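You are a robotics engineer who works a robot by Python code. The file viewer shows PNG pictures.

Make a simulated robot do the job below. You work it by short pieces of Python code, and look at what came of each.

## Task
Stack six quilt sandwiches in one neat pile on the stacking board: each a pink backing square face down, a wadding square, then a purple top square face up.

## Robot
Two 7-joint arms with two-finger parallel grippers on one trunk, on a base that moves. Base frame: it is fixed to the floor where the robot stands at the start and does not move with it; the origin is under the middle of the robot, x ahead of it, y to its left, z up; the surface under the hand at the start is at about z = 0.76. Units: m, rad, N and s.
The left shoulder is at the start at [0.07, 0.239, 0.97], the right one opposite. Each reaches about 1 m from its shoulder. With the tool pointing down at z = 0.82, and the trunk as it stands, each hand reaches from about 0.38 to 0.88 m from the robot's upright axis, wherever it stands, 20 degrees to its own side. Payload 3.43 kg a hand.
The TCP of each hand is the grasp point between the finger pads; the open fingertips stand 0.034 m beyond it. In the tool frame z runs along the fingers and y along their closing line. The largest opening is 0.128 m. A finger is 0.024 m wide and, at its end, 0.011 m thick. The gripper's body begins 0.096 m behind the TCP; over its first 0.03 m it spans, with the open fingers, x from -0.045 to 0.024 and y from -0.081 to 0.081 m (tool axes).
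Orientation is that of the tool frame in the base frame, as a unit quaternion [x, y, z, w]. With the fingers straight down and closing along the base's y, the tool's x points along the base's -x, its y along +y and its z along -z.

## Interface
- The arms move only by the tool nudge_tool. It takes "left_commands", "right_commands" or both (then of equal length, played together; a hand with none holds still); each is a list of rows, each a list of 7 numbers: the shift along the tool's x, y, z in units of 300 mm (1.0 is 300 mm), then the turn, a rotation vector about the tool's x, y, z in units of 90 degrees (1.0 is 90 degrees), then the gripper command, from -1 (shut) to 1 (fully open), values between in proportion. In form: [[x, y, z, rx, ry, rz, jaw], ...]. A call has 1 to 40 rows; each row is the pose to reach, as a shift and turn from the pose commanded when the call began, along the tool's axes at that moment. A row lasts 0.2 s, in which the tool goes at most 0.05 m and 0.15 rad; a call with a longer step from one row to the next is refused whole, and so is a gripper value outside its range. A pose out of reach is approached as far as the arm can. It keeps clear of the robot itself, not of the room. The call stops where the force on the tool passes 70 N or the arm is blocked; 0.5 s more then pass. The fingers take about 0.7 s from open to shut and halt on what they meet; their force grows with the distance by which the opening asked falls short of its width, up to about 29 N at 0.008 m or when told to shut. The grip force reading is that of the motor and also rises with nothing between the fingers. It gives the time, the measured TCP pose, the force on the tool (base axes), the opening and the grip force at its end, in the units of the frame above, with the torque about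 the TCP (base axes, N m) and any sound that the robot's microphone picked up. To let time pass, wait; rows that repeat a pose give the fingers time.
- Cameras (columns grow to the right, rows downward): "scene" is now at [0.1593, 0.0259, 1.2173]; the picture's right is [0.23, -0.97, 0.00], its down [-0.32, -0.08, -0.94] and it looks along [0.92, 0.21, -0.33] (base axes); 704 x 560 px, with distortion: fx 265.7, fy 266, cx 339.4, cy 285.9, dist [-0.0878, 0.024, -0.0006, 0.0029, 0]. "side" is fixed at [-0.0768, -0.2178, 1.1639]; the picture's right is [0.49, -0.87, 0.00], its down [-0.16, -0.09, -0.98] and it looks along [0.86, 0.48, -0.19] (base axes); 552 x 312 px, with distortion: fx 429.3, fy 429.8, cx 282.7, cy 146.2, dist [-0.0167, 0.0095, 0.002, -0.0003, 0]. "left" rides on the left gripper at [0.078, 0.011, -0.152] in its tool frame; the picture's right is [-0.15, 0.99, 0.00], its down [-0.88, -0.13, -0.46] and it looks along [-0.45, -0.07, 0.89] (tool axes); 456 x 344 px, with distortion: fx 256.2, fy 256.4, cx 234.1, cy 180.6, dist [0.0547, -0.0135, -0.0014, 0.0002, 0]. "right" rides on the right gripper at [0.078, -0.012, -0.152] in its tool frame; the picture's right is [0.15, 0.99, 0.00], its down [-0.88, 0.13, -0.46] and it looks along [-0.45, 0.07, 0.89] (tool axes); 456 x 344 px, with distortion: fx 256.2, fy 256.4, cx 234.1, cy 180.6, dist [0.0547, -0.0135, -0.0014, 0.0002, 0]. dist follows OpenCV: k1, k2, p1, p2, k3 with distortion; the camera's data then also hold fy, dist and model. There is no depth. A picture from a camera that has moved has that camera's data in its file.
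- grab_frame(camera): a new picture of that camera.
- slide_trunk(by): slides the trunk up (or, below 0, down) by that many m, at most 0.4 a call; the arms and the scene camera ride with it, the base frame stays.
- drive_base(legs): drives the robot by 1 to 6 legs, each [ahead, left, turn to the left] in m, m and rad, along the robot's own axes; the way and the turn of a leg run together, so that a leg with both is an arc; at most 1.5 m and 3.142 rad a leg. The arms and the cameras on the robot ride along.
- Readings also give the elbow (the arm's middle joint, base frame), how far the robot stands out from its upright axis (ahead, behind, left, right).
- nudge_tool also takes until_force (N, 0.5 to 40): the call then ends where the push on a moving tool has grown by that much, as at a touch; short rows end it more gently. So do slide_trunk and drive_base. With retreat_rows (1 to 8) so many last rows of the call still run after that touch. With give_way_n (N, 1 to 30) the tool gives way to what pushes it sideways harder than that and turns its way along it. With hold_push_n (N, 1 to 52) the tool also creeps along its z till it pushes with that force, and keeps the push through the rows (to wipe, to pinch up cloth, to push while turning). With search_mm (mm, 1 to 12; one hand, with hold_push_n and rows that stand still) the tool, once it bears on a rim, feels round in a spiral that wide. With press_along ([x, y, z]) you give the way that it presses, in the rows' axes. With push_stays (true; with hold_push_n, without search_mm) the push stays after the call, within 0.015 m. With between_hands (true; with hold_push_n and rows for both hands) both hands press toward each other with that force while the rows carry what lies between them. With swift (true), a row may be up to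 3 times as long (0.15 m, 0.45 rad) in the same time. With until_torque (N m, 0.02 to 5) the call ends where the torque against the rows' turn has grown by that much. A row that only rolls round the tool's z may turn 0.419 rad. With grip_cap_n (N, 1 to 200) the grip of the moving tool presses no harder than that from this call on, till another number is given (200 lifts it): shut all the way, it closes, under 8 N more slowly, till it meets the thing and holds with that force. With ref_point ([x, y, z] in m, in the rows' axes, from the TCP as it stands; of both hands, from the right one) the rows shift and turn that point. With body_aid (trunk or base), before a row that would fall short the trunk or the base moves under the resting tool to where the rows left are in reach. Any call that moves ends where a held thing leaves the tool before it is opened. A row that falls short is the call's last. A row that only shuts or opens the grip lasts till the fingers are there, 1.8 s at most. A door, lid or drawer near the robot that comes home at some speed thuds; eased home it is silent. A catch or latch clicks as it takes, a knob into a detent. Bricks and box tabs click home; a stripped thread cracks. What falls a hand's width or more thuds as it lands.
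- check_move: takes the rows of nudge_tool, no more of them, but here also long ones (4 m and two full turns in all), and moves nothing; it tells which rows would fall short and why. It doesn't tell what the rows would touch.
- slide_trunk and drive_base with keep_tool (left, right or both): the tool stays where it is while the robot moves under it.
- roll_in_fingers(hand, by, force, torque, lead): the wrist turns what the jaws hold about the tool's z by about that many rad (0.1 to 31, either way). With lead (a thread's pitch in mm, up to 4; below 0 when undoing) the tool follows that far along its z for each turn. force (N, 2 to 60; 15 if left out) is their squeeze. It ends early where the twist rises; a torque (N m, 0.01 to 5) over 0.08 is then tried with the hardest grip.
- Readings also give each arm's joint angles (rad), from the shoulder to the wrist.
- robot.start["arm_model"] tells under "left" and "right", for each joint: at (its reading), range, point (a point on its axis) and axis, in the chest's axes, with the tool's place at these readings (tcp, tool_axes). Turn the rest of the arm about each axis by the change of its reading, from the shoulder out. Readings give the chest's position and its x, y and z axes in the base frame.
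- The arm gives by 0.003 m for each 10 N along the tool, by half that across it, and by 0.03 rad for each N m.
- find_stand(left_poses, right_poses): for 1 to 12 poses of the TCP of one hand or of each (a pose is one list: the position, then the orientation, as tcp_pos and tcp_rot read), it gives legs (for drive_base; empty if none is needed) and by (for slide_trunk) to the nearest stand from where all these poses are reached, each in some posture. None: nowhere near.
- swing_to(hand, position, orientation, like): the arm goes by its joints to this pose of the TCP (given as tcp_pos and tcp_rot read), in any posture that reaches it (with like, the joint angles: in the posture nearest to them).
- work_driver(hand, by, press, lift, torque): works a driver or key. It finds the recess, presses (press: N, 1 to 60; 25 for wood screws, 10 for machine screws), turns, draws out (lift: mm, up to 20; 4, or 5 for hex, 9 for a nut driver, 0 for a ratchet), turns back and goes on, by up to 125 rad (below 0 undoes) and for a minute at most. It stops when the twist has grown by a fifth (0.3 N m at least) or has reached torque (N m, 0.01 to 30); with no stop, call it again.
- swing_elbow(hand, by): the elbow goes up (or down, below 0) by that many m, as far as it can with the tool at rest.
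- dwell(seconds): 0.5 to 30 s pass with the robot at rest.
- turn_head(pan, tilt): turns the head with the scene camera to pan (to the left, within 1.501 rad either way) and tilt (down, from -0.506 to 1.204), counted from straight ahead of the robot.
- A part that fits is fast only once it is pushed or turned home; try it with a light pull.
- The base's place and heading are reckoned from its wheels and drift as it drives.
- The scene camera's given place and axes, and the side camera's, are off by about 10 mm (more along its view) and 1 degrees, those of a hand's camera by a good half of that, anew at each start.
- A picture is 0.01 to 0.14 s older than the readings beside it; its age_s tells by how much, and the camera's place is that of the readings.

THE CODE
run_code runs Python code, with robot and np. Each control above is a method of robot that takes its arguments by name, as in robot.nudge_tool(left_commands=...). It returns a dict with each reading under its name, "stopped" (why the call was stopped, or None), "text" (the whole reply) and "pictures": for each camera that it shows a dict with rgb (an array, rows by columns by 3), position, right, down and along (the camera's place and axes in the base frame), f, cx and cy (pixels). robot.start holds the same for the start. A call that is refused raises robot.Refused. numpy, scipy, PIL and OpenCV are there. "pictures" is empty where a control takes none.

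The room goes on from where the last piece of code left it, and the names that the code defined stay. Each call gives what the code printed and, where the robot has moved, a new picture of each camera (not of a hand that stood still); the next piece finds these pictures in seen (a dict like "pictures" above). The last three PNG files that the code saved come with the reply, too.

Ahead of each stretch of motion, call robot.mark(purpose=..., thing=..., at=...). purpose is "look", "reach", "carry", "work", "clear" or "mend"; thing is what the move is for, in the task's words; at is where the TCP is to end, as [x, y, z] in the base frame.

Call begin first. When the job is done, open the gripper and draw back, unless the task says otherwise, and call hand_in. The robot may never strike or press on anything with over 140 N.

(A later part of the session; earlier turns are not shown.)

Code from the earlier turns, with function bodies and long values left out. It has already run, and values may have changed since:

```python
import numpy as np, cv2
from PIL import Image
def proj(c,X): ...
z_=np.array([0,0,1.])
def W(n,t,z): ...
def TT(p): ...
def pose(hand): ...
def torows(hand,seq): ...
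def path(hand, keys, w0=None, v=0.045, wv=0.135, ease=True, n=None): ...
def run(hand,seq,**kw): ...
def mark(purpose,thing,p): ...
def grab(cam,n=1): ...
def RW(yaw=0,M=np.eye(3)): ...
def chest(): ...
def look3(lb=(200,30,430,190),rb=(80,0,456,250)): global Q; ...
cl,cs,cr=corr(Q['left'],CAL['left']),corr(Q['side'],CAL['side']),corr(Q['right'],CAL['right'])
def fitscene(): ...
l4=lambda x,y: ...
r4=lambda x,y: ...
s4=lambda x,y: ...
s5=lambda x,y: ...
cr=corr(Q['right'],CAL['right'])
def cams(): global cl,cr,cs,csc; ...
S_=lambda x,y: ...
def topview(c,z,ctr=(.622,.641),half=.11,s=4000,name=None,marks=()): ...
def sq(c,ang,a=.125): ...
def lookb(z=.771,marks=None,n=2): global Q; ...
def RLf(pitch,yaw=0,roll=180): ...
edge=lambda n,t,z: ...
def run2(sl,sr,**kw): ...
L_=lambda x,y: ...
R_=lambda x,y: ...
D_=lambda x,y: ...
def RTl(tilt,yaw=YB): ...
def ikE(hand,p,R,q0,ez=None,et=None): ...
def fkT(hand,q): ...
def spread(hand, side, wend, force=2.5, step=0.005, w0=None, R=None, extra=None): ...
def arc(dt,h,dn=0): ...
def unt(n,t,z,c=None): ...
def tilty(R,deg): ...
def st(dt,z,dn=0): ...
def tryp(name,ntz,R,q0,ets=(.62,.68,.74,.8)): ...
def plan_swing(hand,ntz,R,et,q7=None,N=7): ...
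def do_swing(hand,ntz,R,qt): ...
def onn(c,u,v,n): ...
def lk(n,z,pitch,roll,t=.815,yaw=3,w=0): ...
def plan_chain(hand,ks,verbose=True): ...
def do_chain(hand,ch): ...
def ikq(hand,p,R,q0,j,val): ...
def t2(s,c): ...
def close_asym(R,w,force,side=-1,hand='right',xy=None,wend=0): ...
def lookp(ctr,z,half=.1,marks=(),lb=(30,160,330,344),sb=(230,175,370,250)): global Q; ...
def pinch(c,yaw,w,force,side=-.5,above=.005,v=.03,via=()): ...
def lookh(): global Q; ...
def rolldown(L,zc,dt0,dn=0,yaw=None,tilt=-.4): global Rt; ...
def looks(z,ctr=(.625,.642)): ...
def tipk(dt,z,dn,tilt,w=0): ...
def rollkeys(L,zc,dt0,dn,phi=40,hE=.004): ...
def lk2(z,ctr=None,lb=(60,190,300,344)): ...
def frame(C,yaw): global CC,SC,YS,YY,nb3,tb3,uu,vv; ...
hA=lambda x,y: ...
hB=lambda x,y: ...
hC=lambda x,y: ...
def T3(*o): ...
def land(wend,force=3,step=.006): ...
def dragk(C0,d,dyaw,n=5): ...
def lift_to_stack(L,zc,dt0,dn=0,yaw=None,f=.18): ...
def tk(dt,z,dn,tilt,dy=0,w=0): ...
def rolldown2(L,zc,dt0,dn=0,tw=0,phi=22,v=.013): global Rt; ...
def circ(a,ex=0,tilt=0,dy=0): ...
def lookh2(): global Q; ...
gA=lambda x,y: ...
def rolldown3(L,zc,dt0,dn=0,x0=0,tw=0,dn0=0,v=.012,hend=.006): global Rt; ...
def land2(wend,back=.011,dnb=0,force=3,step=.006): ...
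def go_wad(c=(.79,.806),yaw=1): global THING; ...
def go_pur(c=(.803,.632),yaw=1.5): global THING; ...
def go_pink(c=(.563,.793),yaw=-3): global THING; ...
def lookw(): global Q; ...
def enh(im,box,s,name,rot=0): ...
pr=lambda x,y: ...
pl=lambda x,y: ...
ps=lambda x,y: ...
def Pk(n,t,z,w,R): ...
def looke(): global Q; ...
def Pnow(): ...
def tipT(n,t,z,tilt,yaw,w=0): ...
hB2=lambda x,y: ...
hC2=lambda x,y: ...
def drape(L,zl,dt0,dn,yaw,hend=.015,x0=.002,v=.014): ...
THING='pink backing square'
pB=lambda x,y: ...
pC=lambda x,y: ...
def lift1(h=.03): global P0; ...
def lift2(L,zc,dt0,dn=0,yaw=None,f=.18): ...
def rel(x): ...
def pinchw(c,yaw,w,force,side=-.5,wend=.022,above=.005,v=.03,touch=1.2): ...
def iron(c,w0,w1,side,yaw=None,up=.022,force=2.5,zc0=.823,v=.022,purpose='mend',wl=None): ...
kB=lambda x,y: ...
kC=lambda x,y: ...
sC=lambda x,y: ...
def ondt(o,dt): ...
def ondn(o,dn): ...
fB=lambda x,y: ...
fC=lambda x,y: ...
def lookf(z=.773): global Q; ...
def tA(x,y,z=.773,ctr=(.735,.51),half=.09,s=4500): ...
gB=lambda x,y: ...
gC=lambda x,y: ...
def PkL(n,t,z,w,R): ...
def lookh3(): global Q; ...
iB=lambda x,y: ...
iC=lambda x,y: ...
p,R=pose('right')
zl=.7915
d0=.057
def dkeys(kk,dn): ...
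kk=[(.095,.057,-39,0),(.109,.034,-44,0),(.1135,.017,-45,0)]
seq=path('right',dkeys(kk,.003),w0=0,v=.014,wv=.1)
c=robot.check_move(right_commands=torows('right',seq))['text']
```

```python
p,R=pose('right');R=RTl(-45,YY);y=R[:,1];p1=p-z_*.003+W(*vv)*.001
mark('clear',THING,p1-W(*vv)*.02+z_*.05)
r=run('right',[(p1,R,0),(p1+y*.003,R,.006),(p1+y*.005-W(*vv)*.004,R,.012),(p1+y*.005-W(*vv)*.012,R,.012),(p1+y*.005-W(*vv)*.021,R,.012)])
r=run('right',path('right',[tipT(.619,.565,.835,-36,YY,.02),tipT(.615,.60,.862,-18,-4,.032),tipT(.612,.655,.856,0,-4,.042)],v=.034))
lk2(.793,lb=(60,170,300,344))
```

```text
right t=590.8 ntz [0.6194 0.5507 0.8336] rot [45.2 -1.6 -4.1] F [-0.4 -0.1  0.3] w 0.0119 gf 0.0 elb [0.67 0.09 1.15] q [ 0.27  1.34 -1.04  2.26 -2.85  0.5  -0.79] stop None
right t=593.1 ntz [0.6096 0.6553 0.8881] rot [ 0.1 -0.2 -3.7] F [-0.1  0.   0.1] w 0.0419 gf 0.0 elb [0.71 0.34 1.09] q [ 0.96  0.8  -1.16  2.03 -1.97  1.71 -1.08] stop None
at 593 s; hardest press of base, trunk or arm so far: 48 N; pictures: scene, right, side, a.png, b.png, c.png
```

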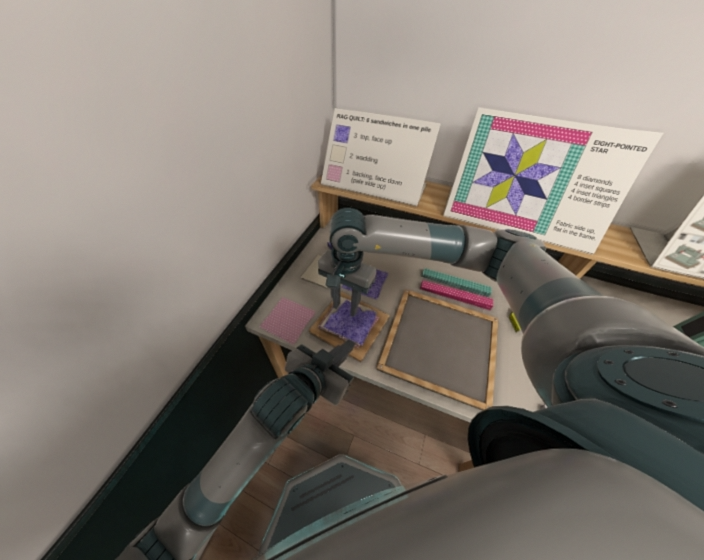

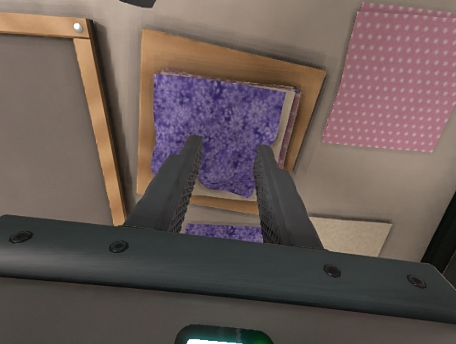

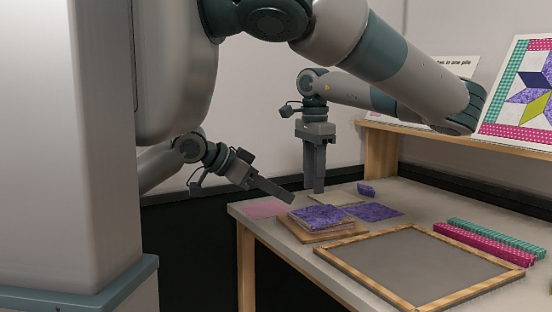

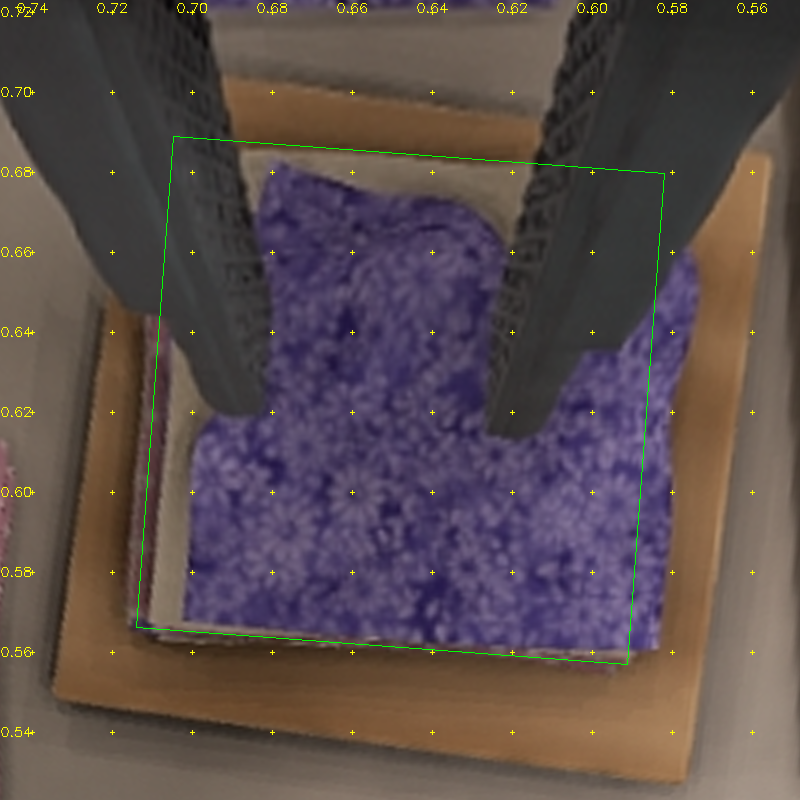

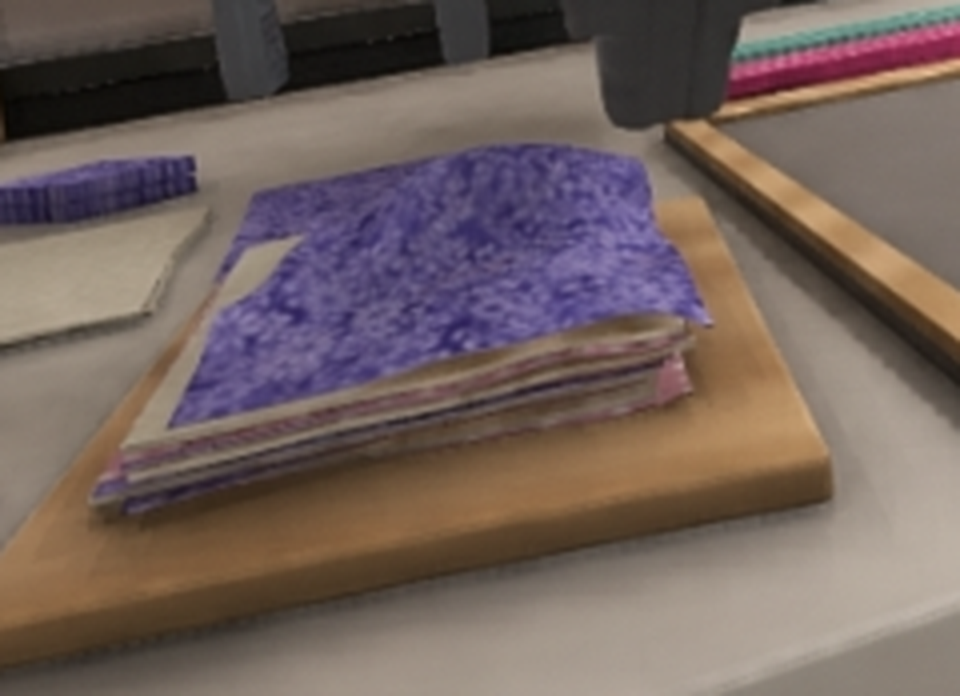

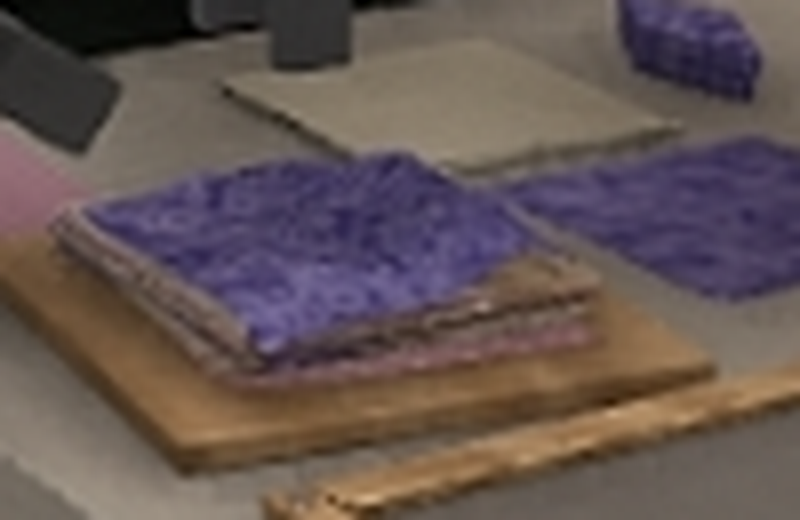

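```python
Q={k:grab(k,12) for k in ['right','left','side','scene']};cams()
enh(Q['side']['rgb'],(315,198,365,230),22,'c.png');enh(Q['right']['rgb'],(140,110,300,215),7,'a.png');enh(Q['left']['rgb'],(110,195,240,260),9,'b.png',180)
```

```text
at 593 s; hardest press of base, trunk or arm so far: 48 N; pictures: c.png, a.png, b.png
```

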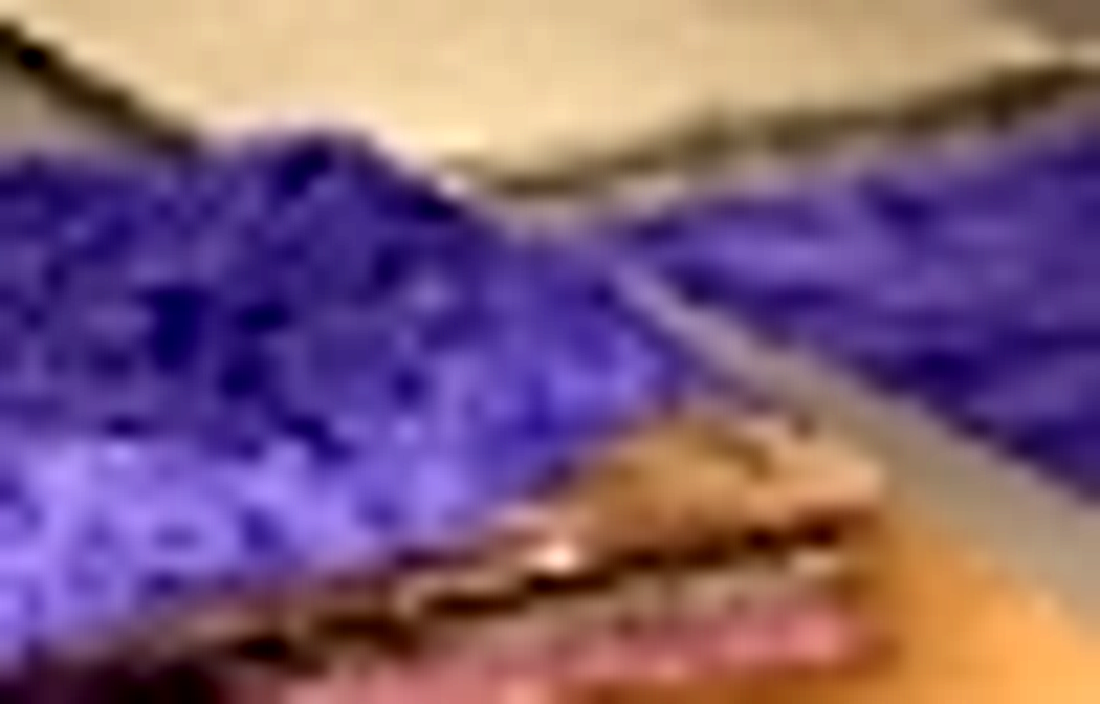

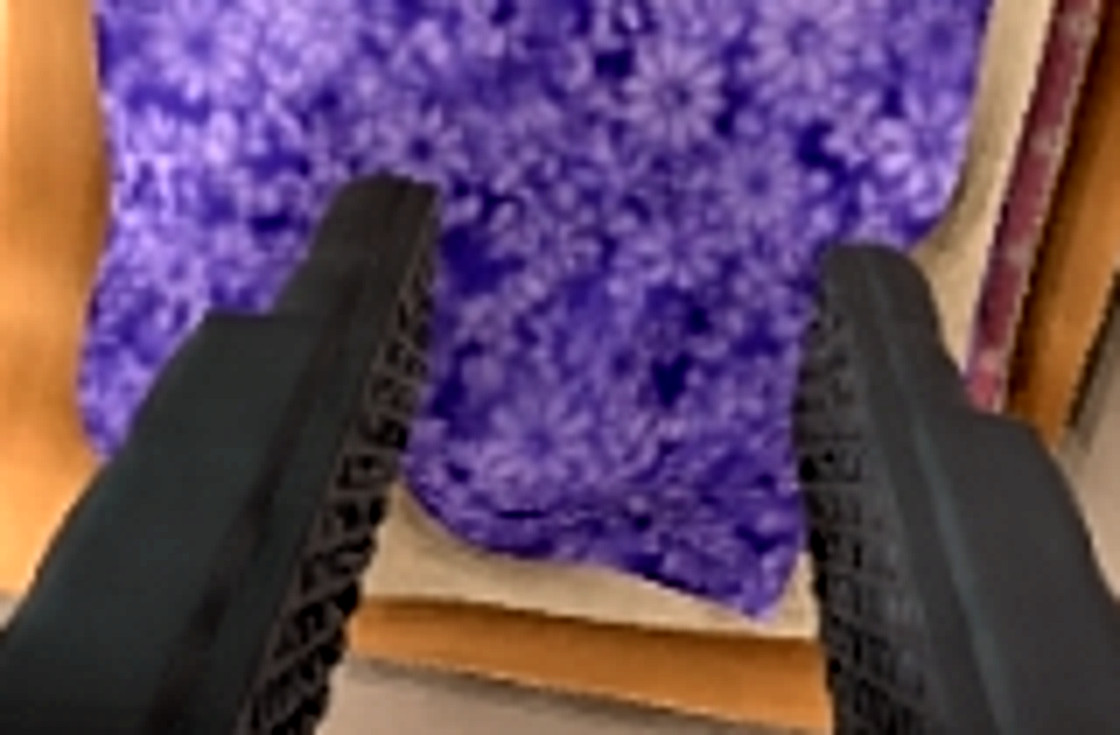

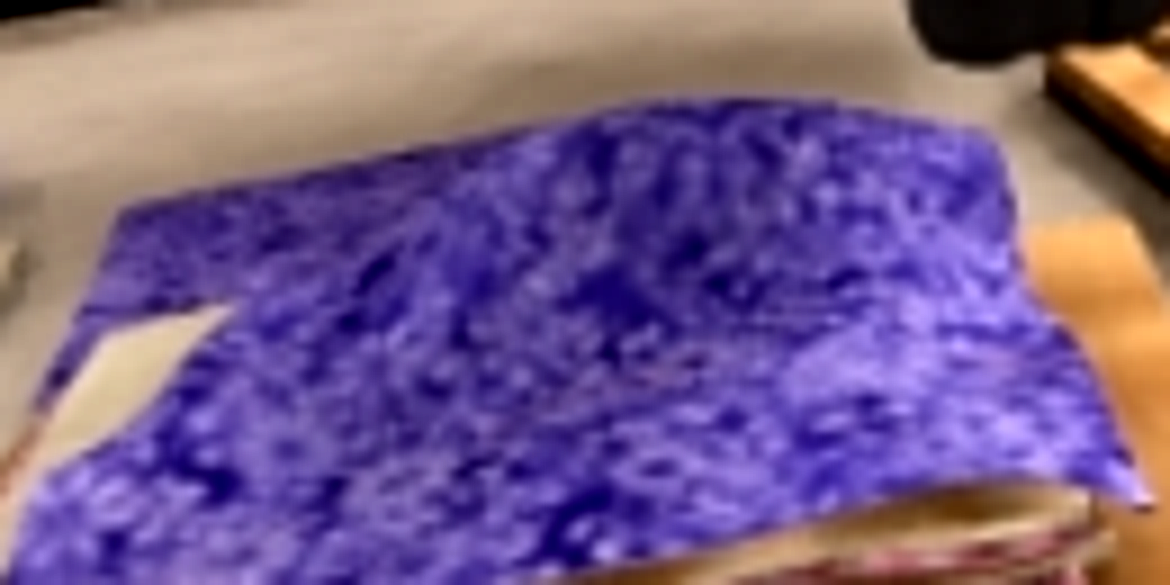

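```python
Rs=RW(-6);pe=W(.664,.634,.852);mark('work',THING,W(.664,.634,.825))
r=run('right',path('right',[(W(.645,.643,.872),Rs,.056),(pe,Rs,.066)],v=.025))
Q={k:grab(k,6) for k in ['right','left','side']};cams()
topview(cr,.793,ctr=(CC[0]+.02,CC[1]),half=.085,s=5000,name='a.png',marks=[sq(CC,YY,.123)])
enh(Q['right']['rgb'],(160,90,330,200),7,'b.png');enh(Q['side']['rgb'],(315,198,365,230),22,'c.png')
```

```text
right t=594.3 ntz [0.6657 0.6342 0.8517] rot [-0.   0.1 -6.2] F [-0.2  1.3 -1.1] w 0.0658 gf 0.0 elb [0.72 0.3  1.09] q [ 0.91  0.88 -1.15  1.92 -1.99  1.6  -1.21] stop None
at 594 s; hardest press of base, trunk or arm so far: 48 N; pictures: scene, right, side, a.png, b.png, c.png
```

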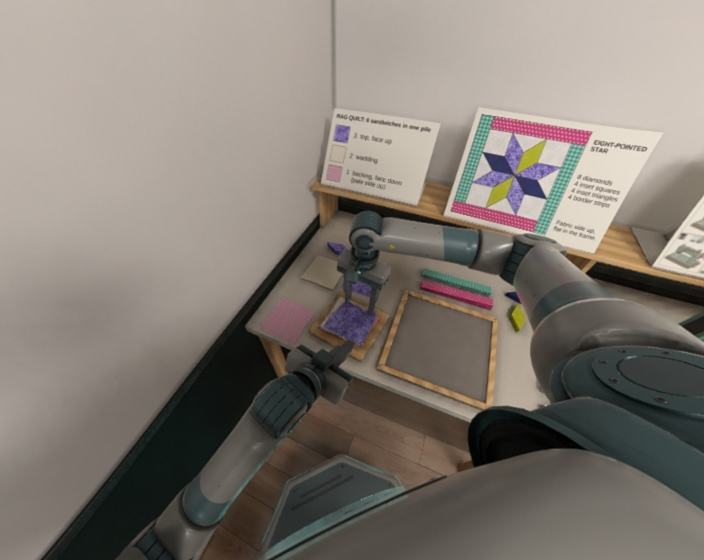

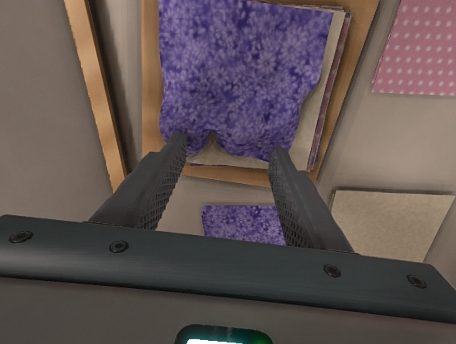

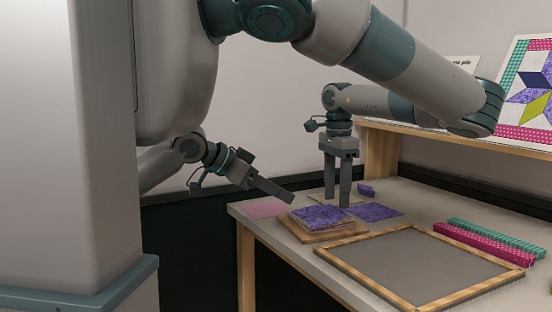

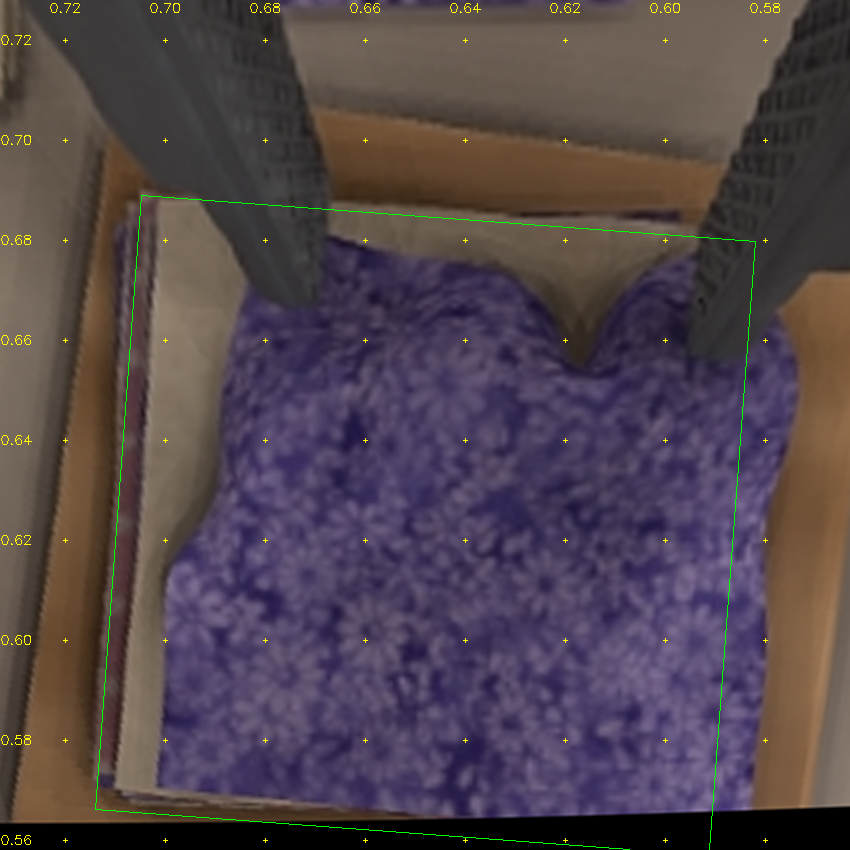

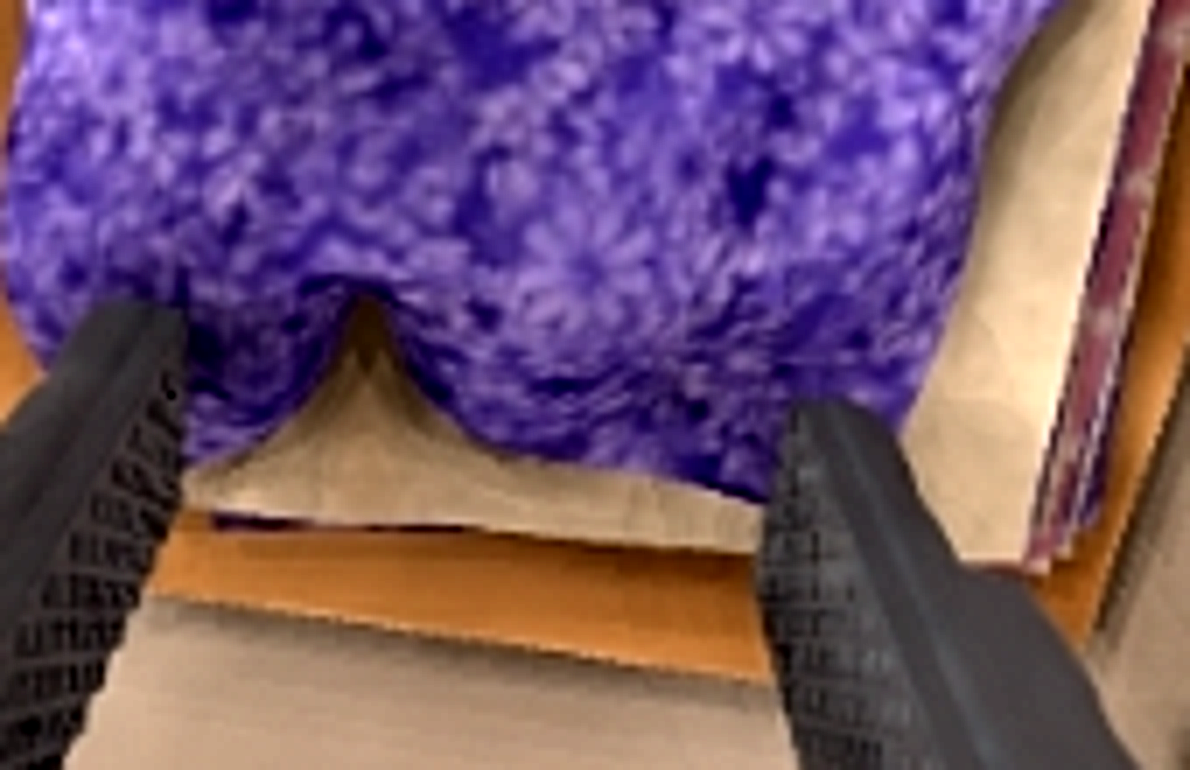

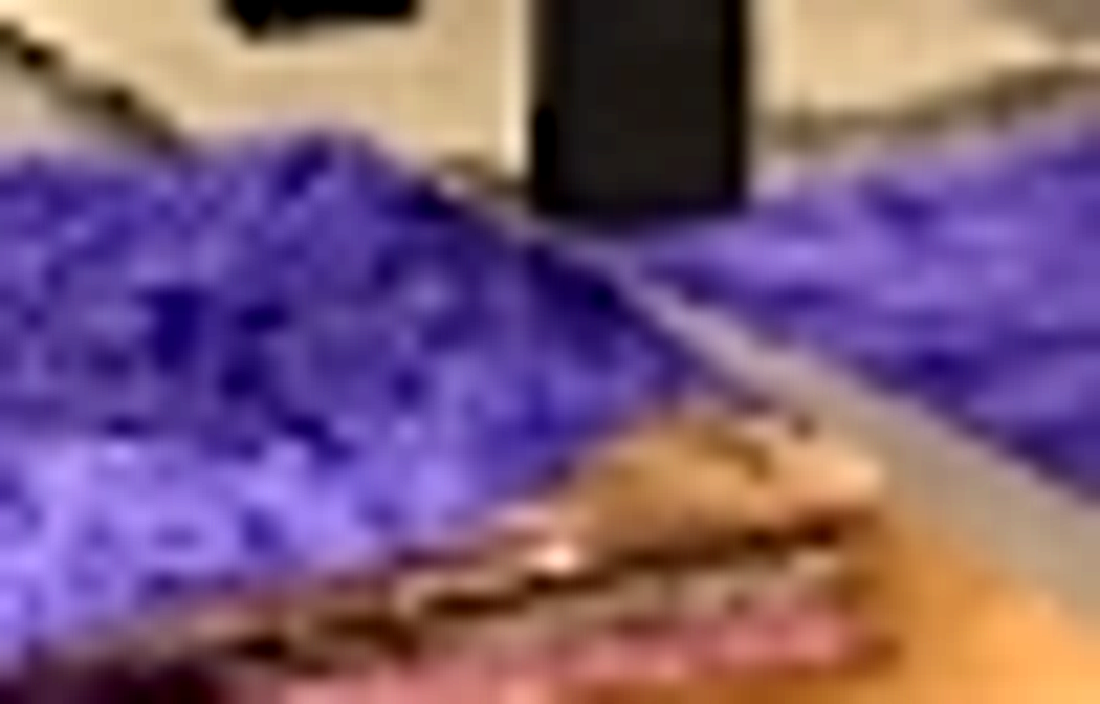

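```python
Rs=tilty(RW(-4),.6);pe=W(.677,.632,.8245);w0=.062
r=run('right',path('right',[(pe+z_*.016,Rs,w0),(pe+z_*.005,Rs,w0)],v=.014))
r=run('right',[(pe-z_*.007,Rs,w0)],until_force=2)
p,_=pose('right');p=np.r_[pe[:2],p[2]];y=Rs[:,1]
ws=[w0,w0,w0+.005,w0+.010,w0+.015,w0+.020];sh=[0,.002,.005,.0075,.010,.010]
r=run('right',[(p+y*s,Rs,x) for s,x in zip(sh,ws)],hold_push_n=3.5)
def lookfar():
    global Q
    Q={k:grab(k,4) for k in ['right','left','side']};cams()
    topview(cr,.793,ctr=(CC[0]+.02,CC[1]),half=.085,s=5000,name='a.png',marks=[sq(CC,YY,.123)])
    Image.fromarray(Q['left']['rgb']).rotate(180).crop((60,170,300,344)).resize((960,696),Image.LANCZOS).save('b.png');enh(Q['side']['rgb'],(280,198,360,238),14,'c.png')
lookfar()
```

```text
right t=595.5 ntz [0.6785 0.6312 0.8298] rot [ 0.8  0.  -4.3] F [ 0.  -0.6  0.9] w 0.0618 gf 0.1 elb [0.72 0.29 1.09] q [ 0.88  0.88 -1.16  1.87 -2.02  1.54 -1.29] stop None
right t=596.8 ntz [0.6765 0.6322 0.8226] rot [ 0.8  0.1 -3.7] F [-0.4  0.   0.7] w 0.0618 gf 0.1 elb [0.71 0.29 1.09] q [ 0.87  0.88 -1.17  1.86 -2.02  1.52 -1.3 ] stop stopped in row 1 (right hand): the force on the tool changed by as much as was asked; the commanded pose now lies on the row's line, as far along as the tool got
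right t=598.2 ntz [0.6787 0.6404 0.8218] rot [ 0.4 -0.2 -4. ] F [-0.8 -0.4  2.1] w 0.0816 gf 0.2 elb [0.71 0.3  1.08] q [ 0.88  0.86 -1.17  1.83 -2.03  1.54 -1.3 ] stop None
at 598 s; hardest press of base, trunk or arm so far: 48 N; pictures: scene, right, side, a.png, b.png, c.png
```

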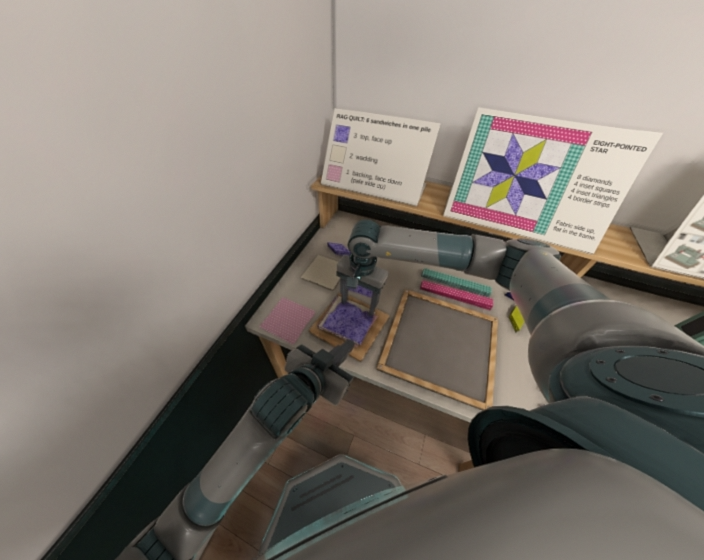

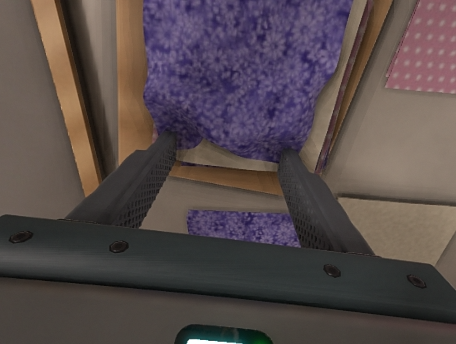

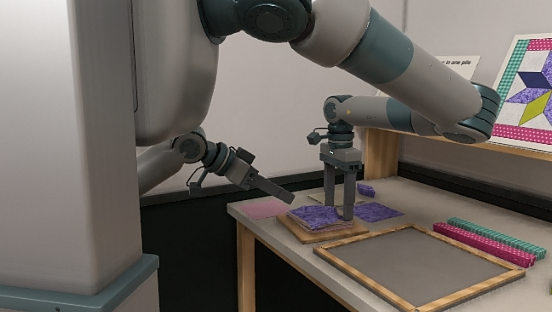

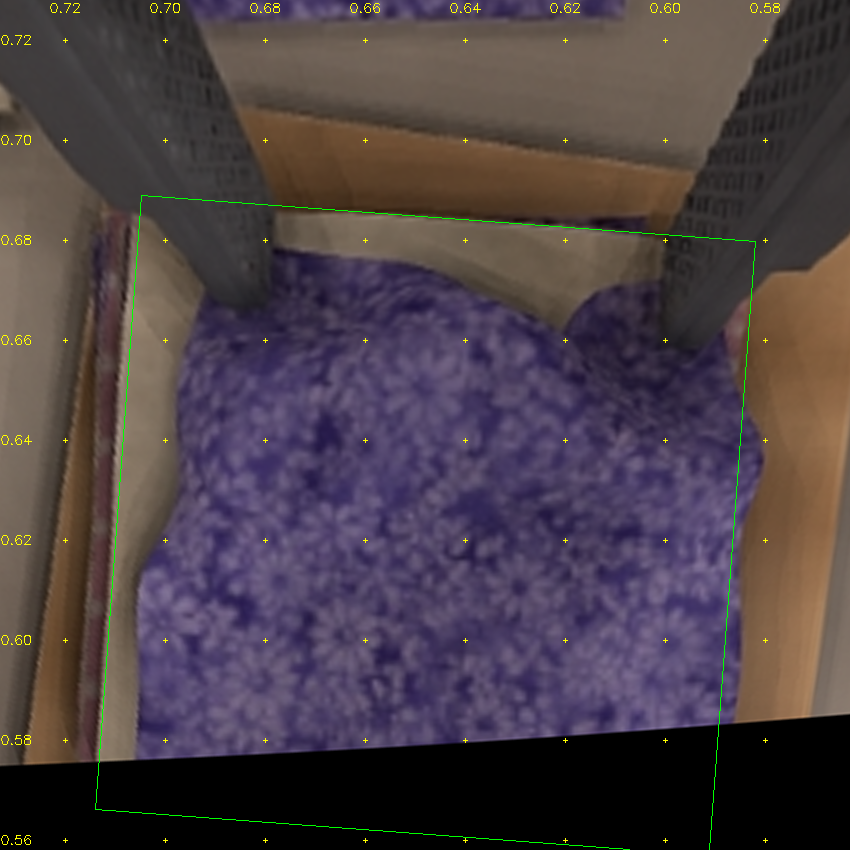

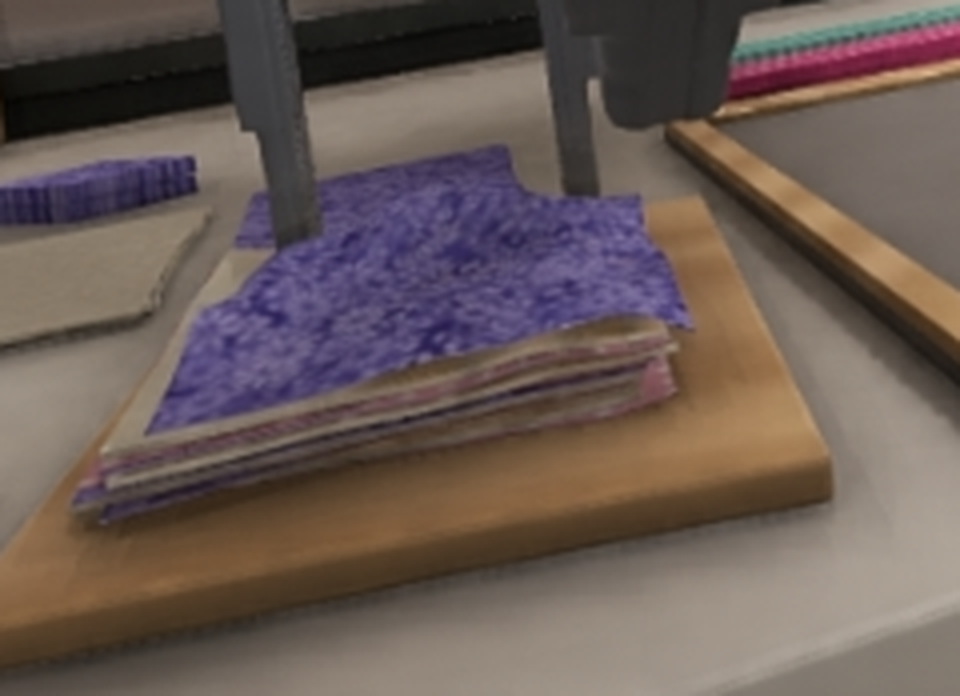

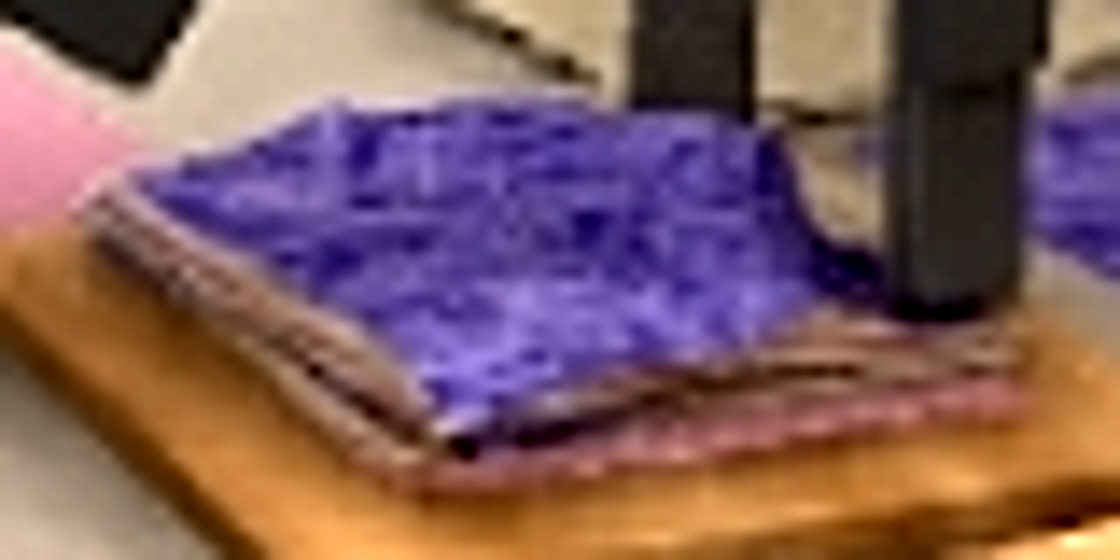

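```python
p,R=pose('right');Re=RTl(-45,-3)
mark('mend',THING,Pk(.621,.589,.786,.018,Re)[0])
seq=path('right',[(p+z_*.026,R,.075),tipT(.65,.595,.835,-20,-3,.04),Pk(.622,.560,.805,.02,Re),Pk(.621,.570,.792,.018,Re)],v=.028)
print(robot.check_move(right_commands=torows('right',seq))['text'][:80])
r=run('right',seq);print(Pnow())
Q={k:grab(k,6) for k in ['right','left','side']};cams()
enh(Q['right']['rgb'],(170,40,320,215),6,'a.png');enh(Q['left']['rgb'],(60,195,270,305),5,'b.png',180);enh(Q['side']['rgb'],(280,198,360,238),14,'c.png')
```

```text
every row is in reach
right t=600.6 ntz [0.6187 0.5542 0.8215] rot [44.9 -1.3 -2.9] F [-0.2 -0.   0.6] w 0.0189 gf 0.0 elb [0.66 0.08 1.13] q [ 0.17  1.29 -0.92  2.24 -2.77  0.51 -0.92] stop None
[0.6197 0.5715 0.7908]
at 601 s; hardest press of base, trunk or arm so far: 48 N; pictures: scene, right, side, a.png, b.png, c.png
```

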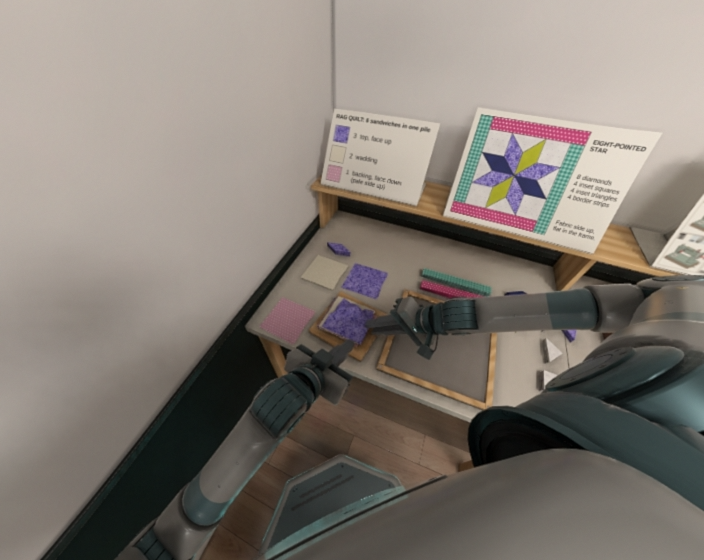

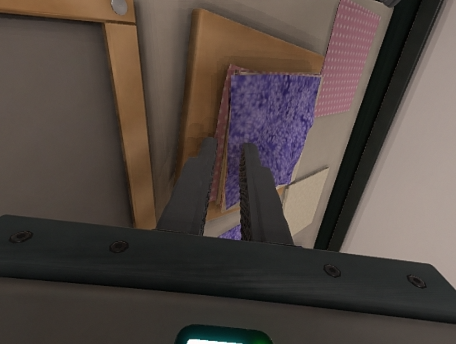

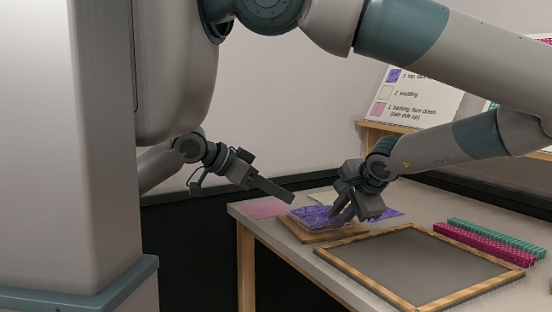

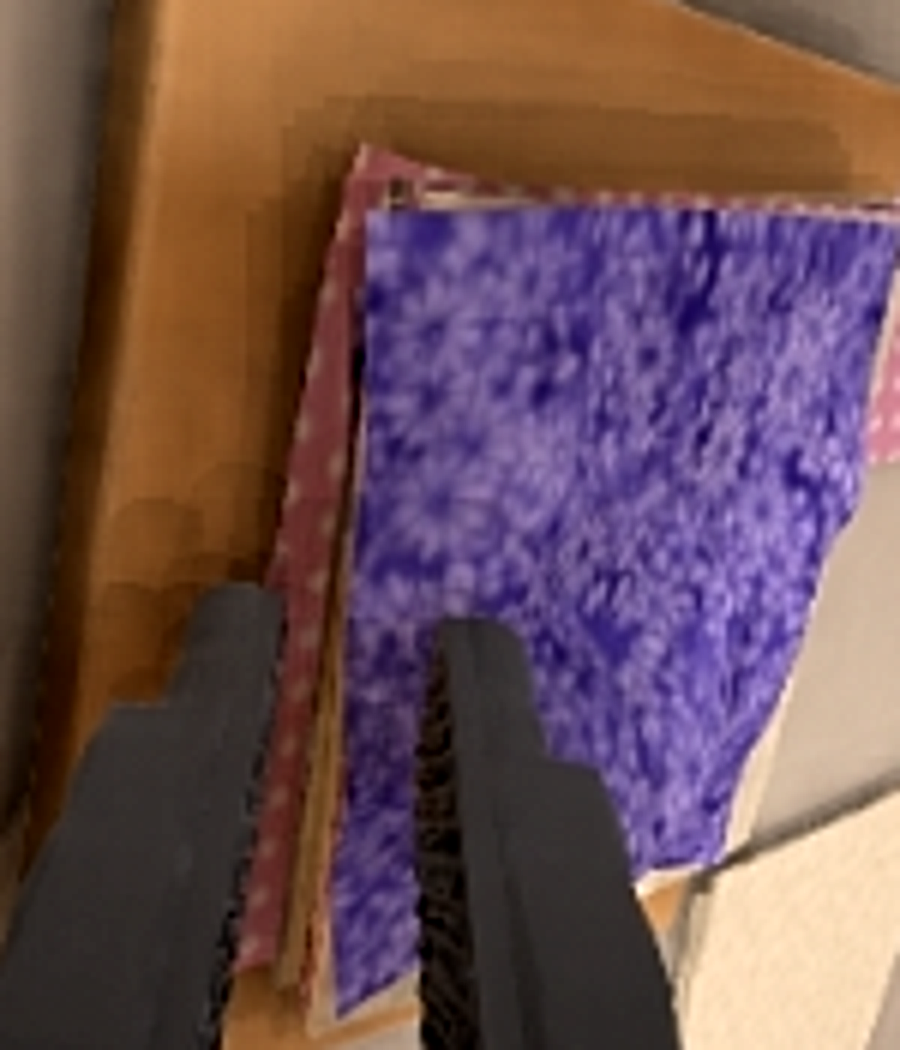

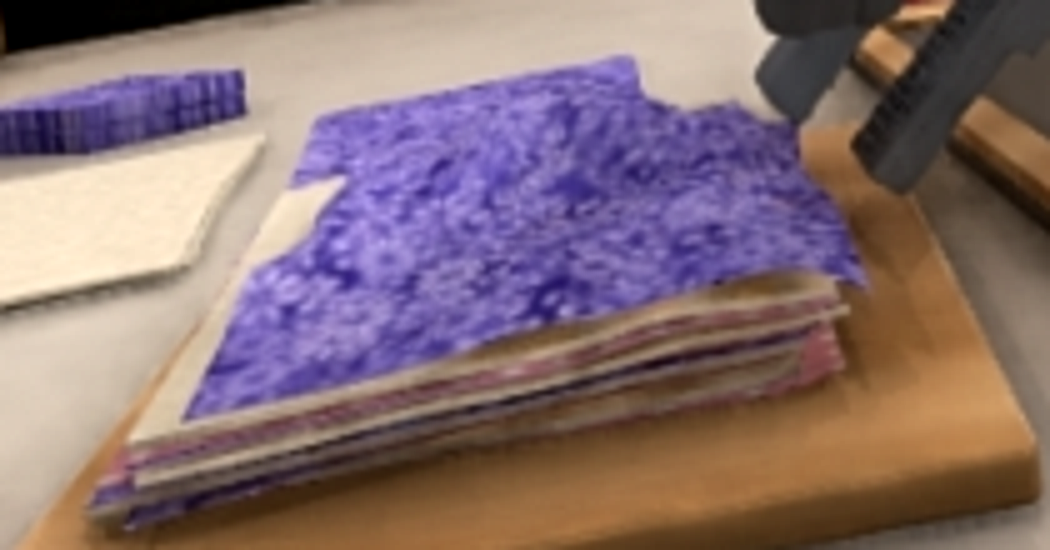

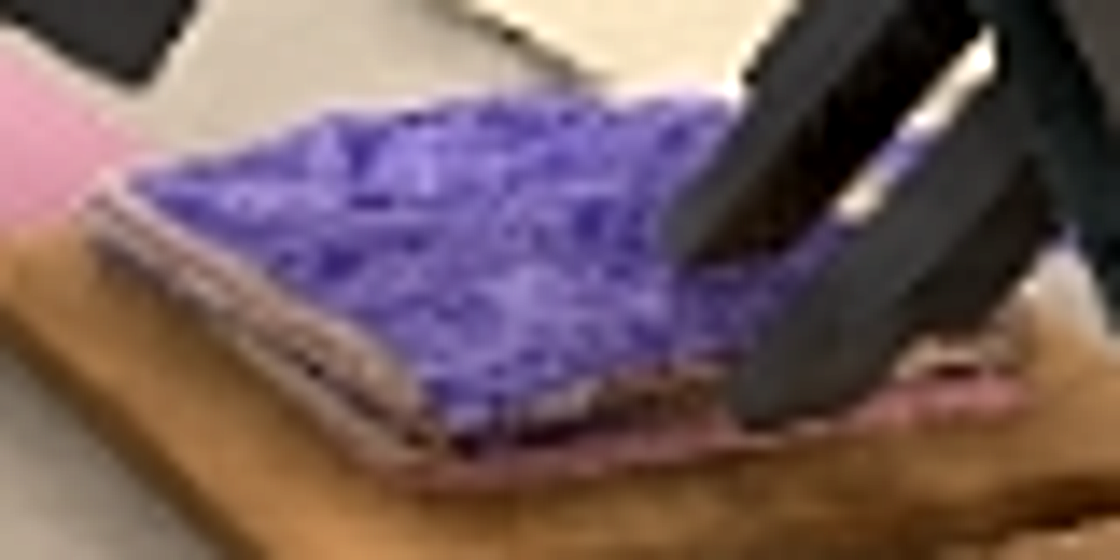

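```python
frame((.623,.654),-4.0)
Q={k:grab(k,4) for k in ['right','left','side']};cams()
enh(Q['right']['rgb'],(60,20,400,300),3,'a.png')
Image.fromarray(Q['left']['rgb']).rotate(180).crop((60,170,340,344)).resize((1120,696),Image.LANCZOS).save('b.png');enh(Q['side']['rgb'],(280,185,380,245),12,'c.png')
print(Pnow())
```

```text
[0.6197 0.5715 0.7908]
at 601 s; hardest press of base, trunk or arm so far: 48 N; pictures: a.png, b.png, c.png
```

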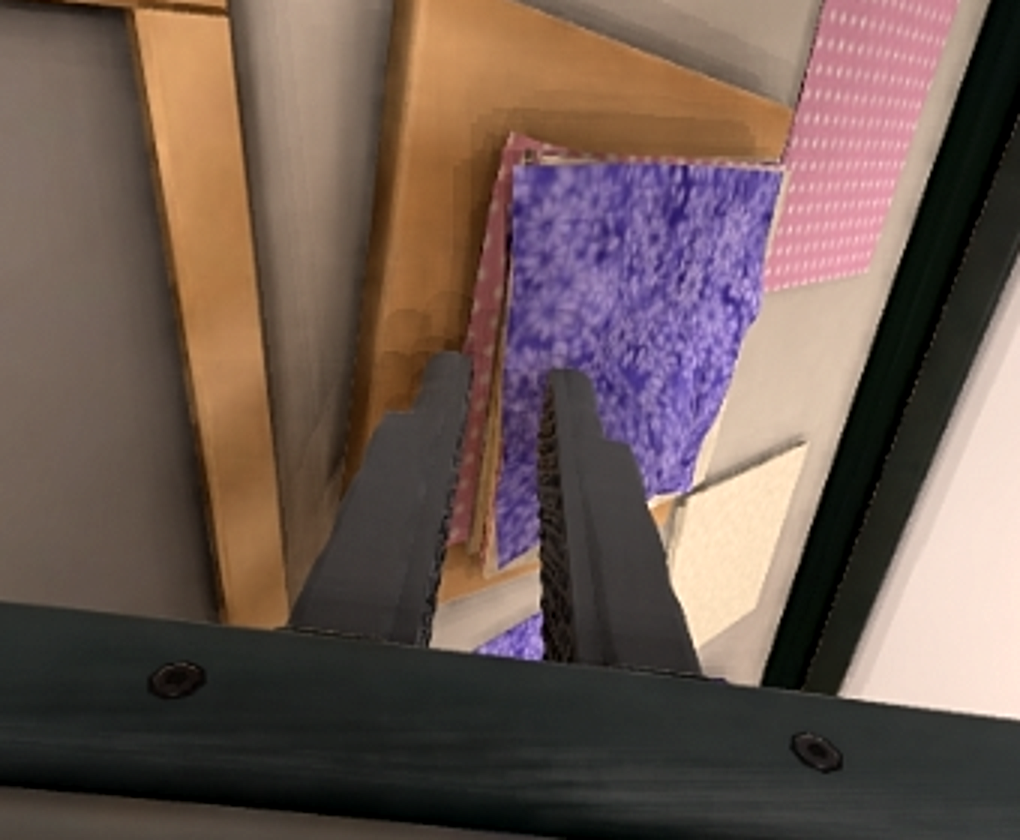

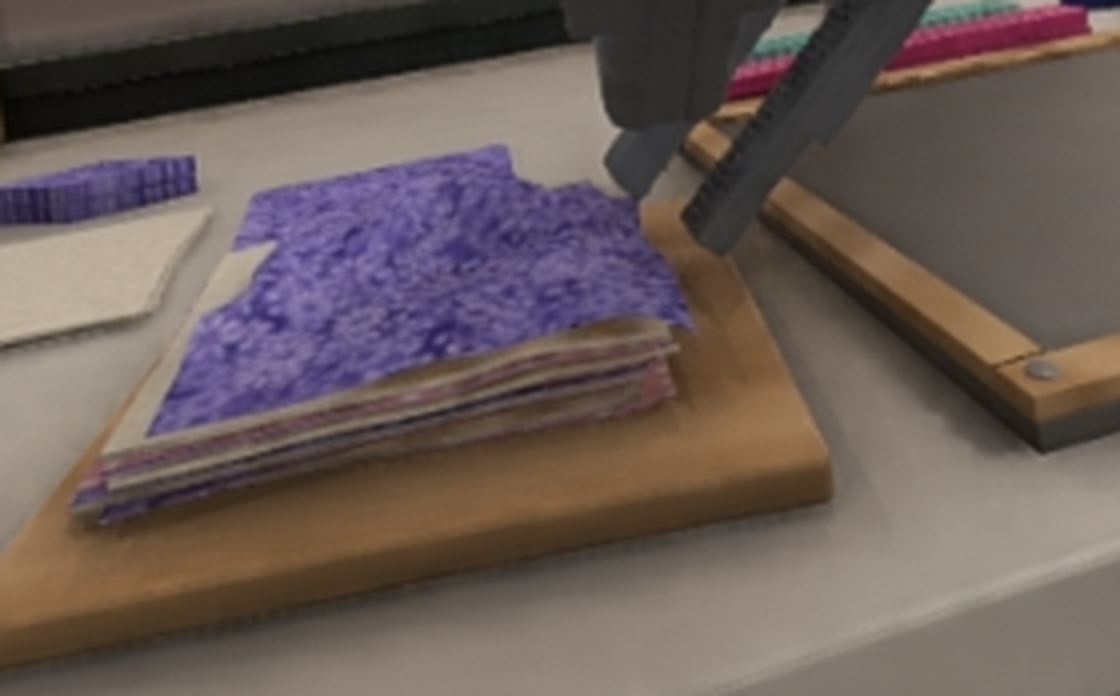

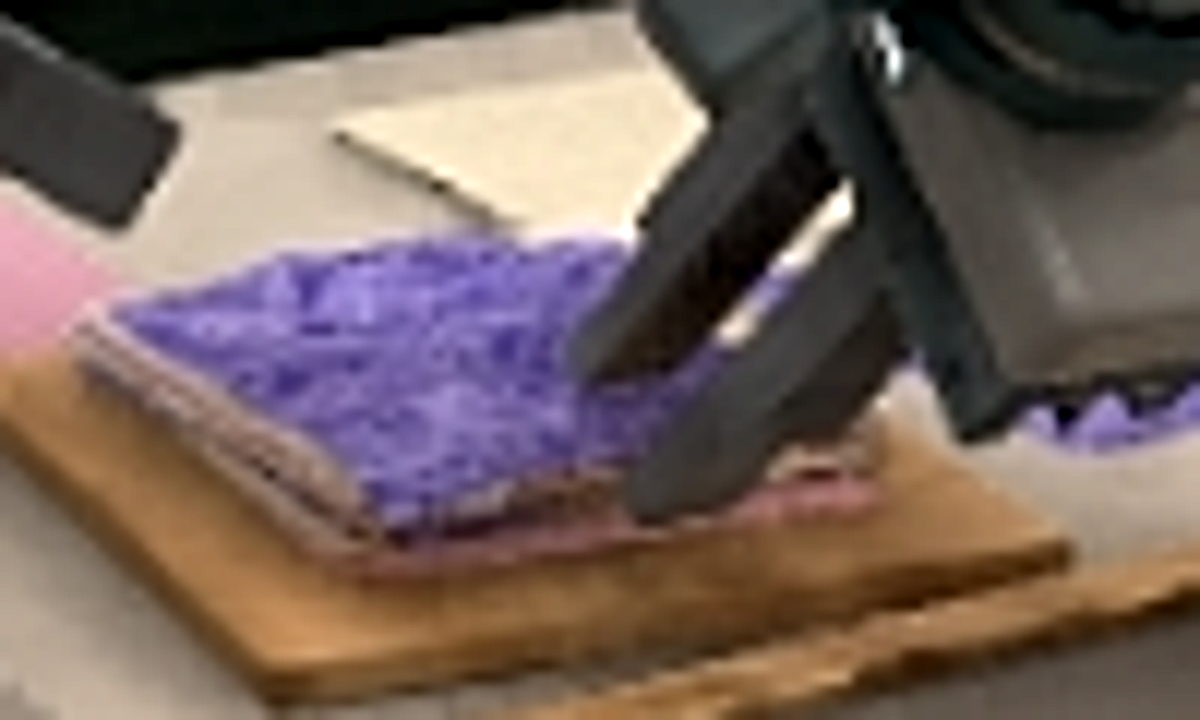

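```python
Re=RTl(-45,-3);w=.0189
e=lambda a,b,w=w:Pk(.620,.592+a/1000,.7905+b/1000,w,Re)
mark('mend','purple top square',e(2,4.5)[0])
r=run('right',path('right',[e(-14,-7),e(-3,-6),e(-2,1),e(2,4.5,.016)],v=.006))
print(Pnow())
Q={k:grab(k,4) for k in ['right','left','side']};cams()
enh(Q['right']['rgb'],(150,60,330,220),6,'a.png')
enh(Q['left']['rgb'],(160,170,280,280),9,'b.png',180);enh(Q['side']['rgb'],(280,185,380,245),12,'c.png')
```

```text
right t=602.5 ntz [0.6197 0.5748 0.8252] rot [45.2 -1.  -3. ] F [ 0.   0.4 -0.4] w 0.0158 gf 0.0 elb [0.66 0.1  1.11] q [ 0.18  1.24 -0.88  2.22 -2.68  0.55 -1.  ] stop None
[0.6205 0.5933 0.7956]
at 603 s; hardest press of base, trunk or arm so far: 48 N; pictures: scene, right, side, a.png, b.png, c.png
```

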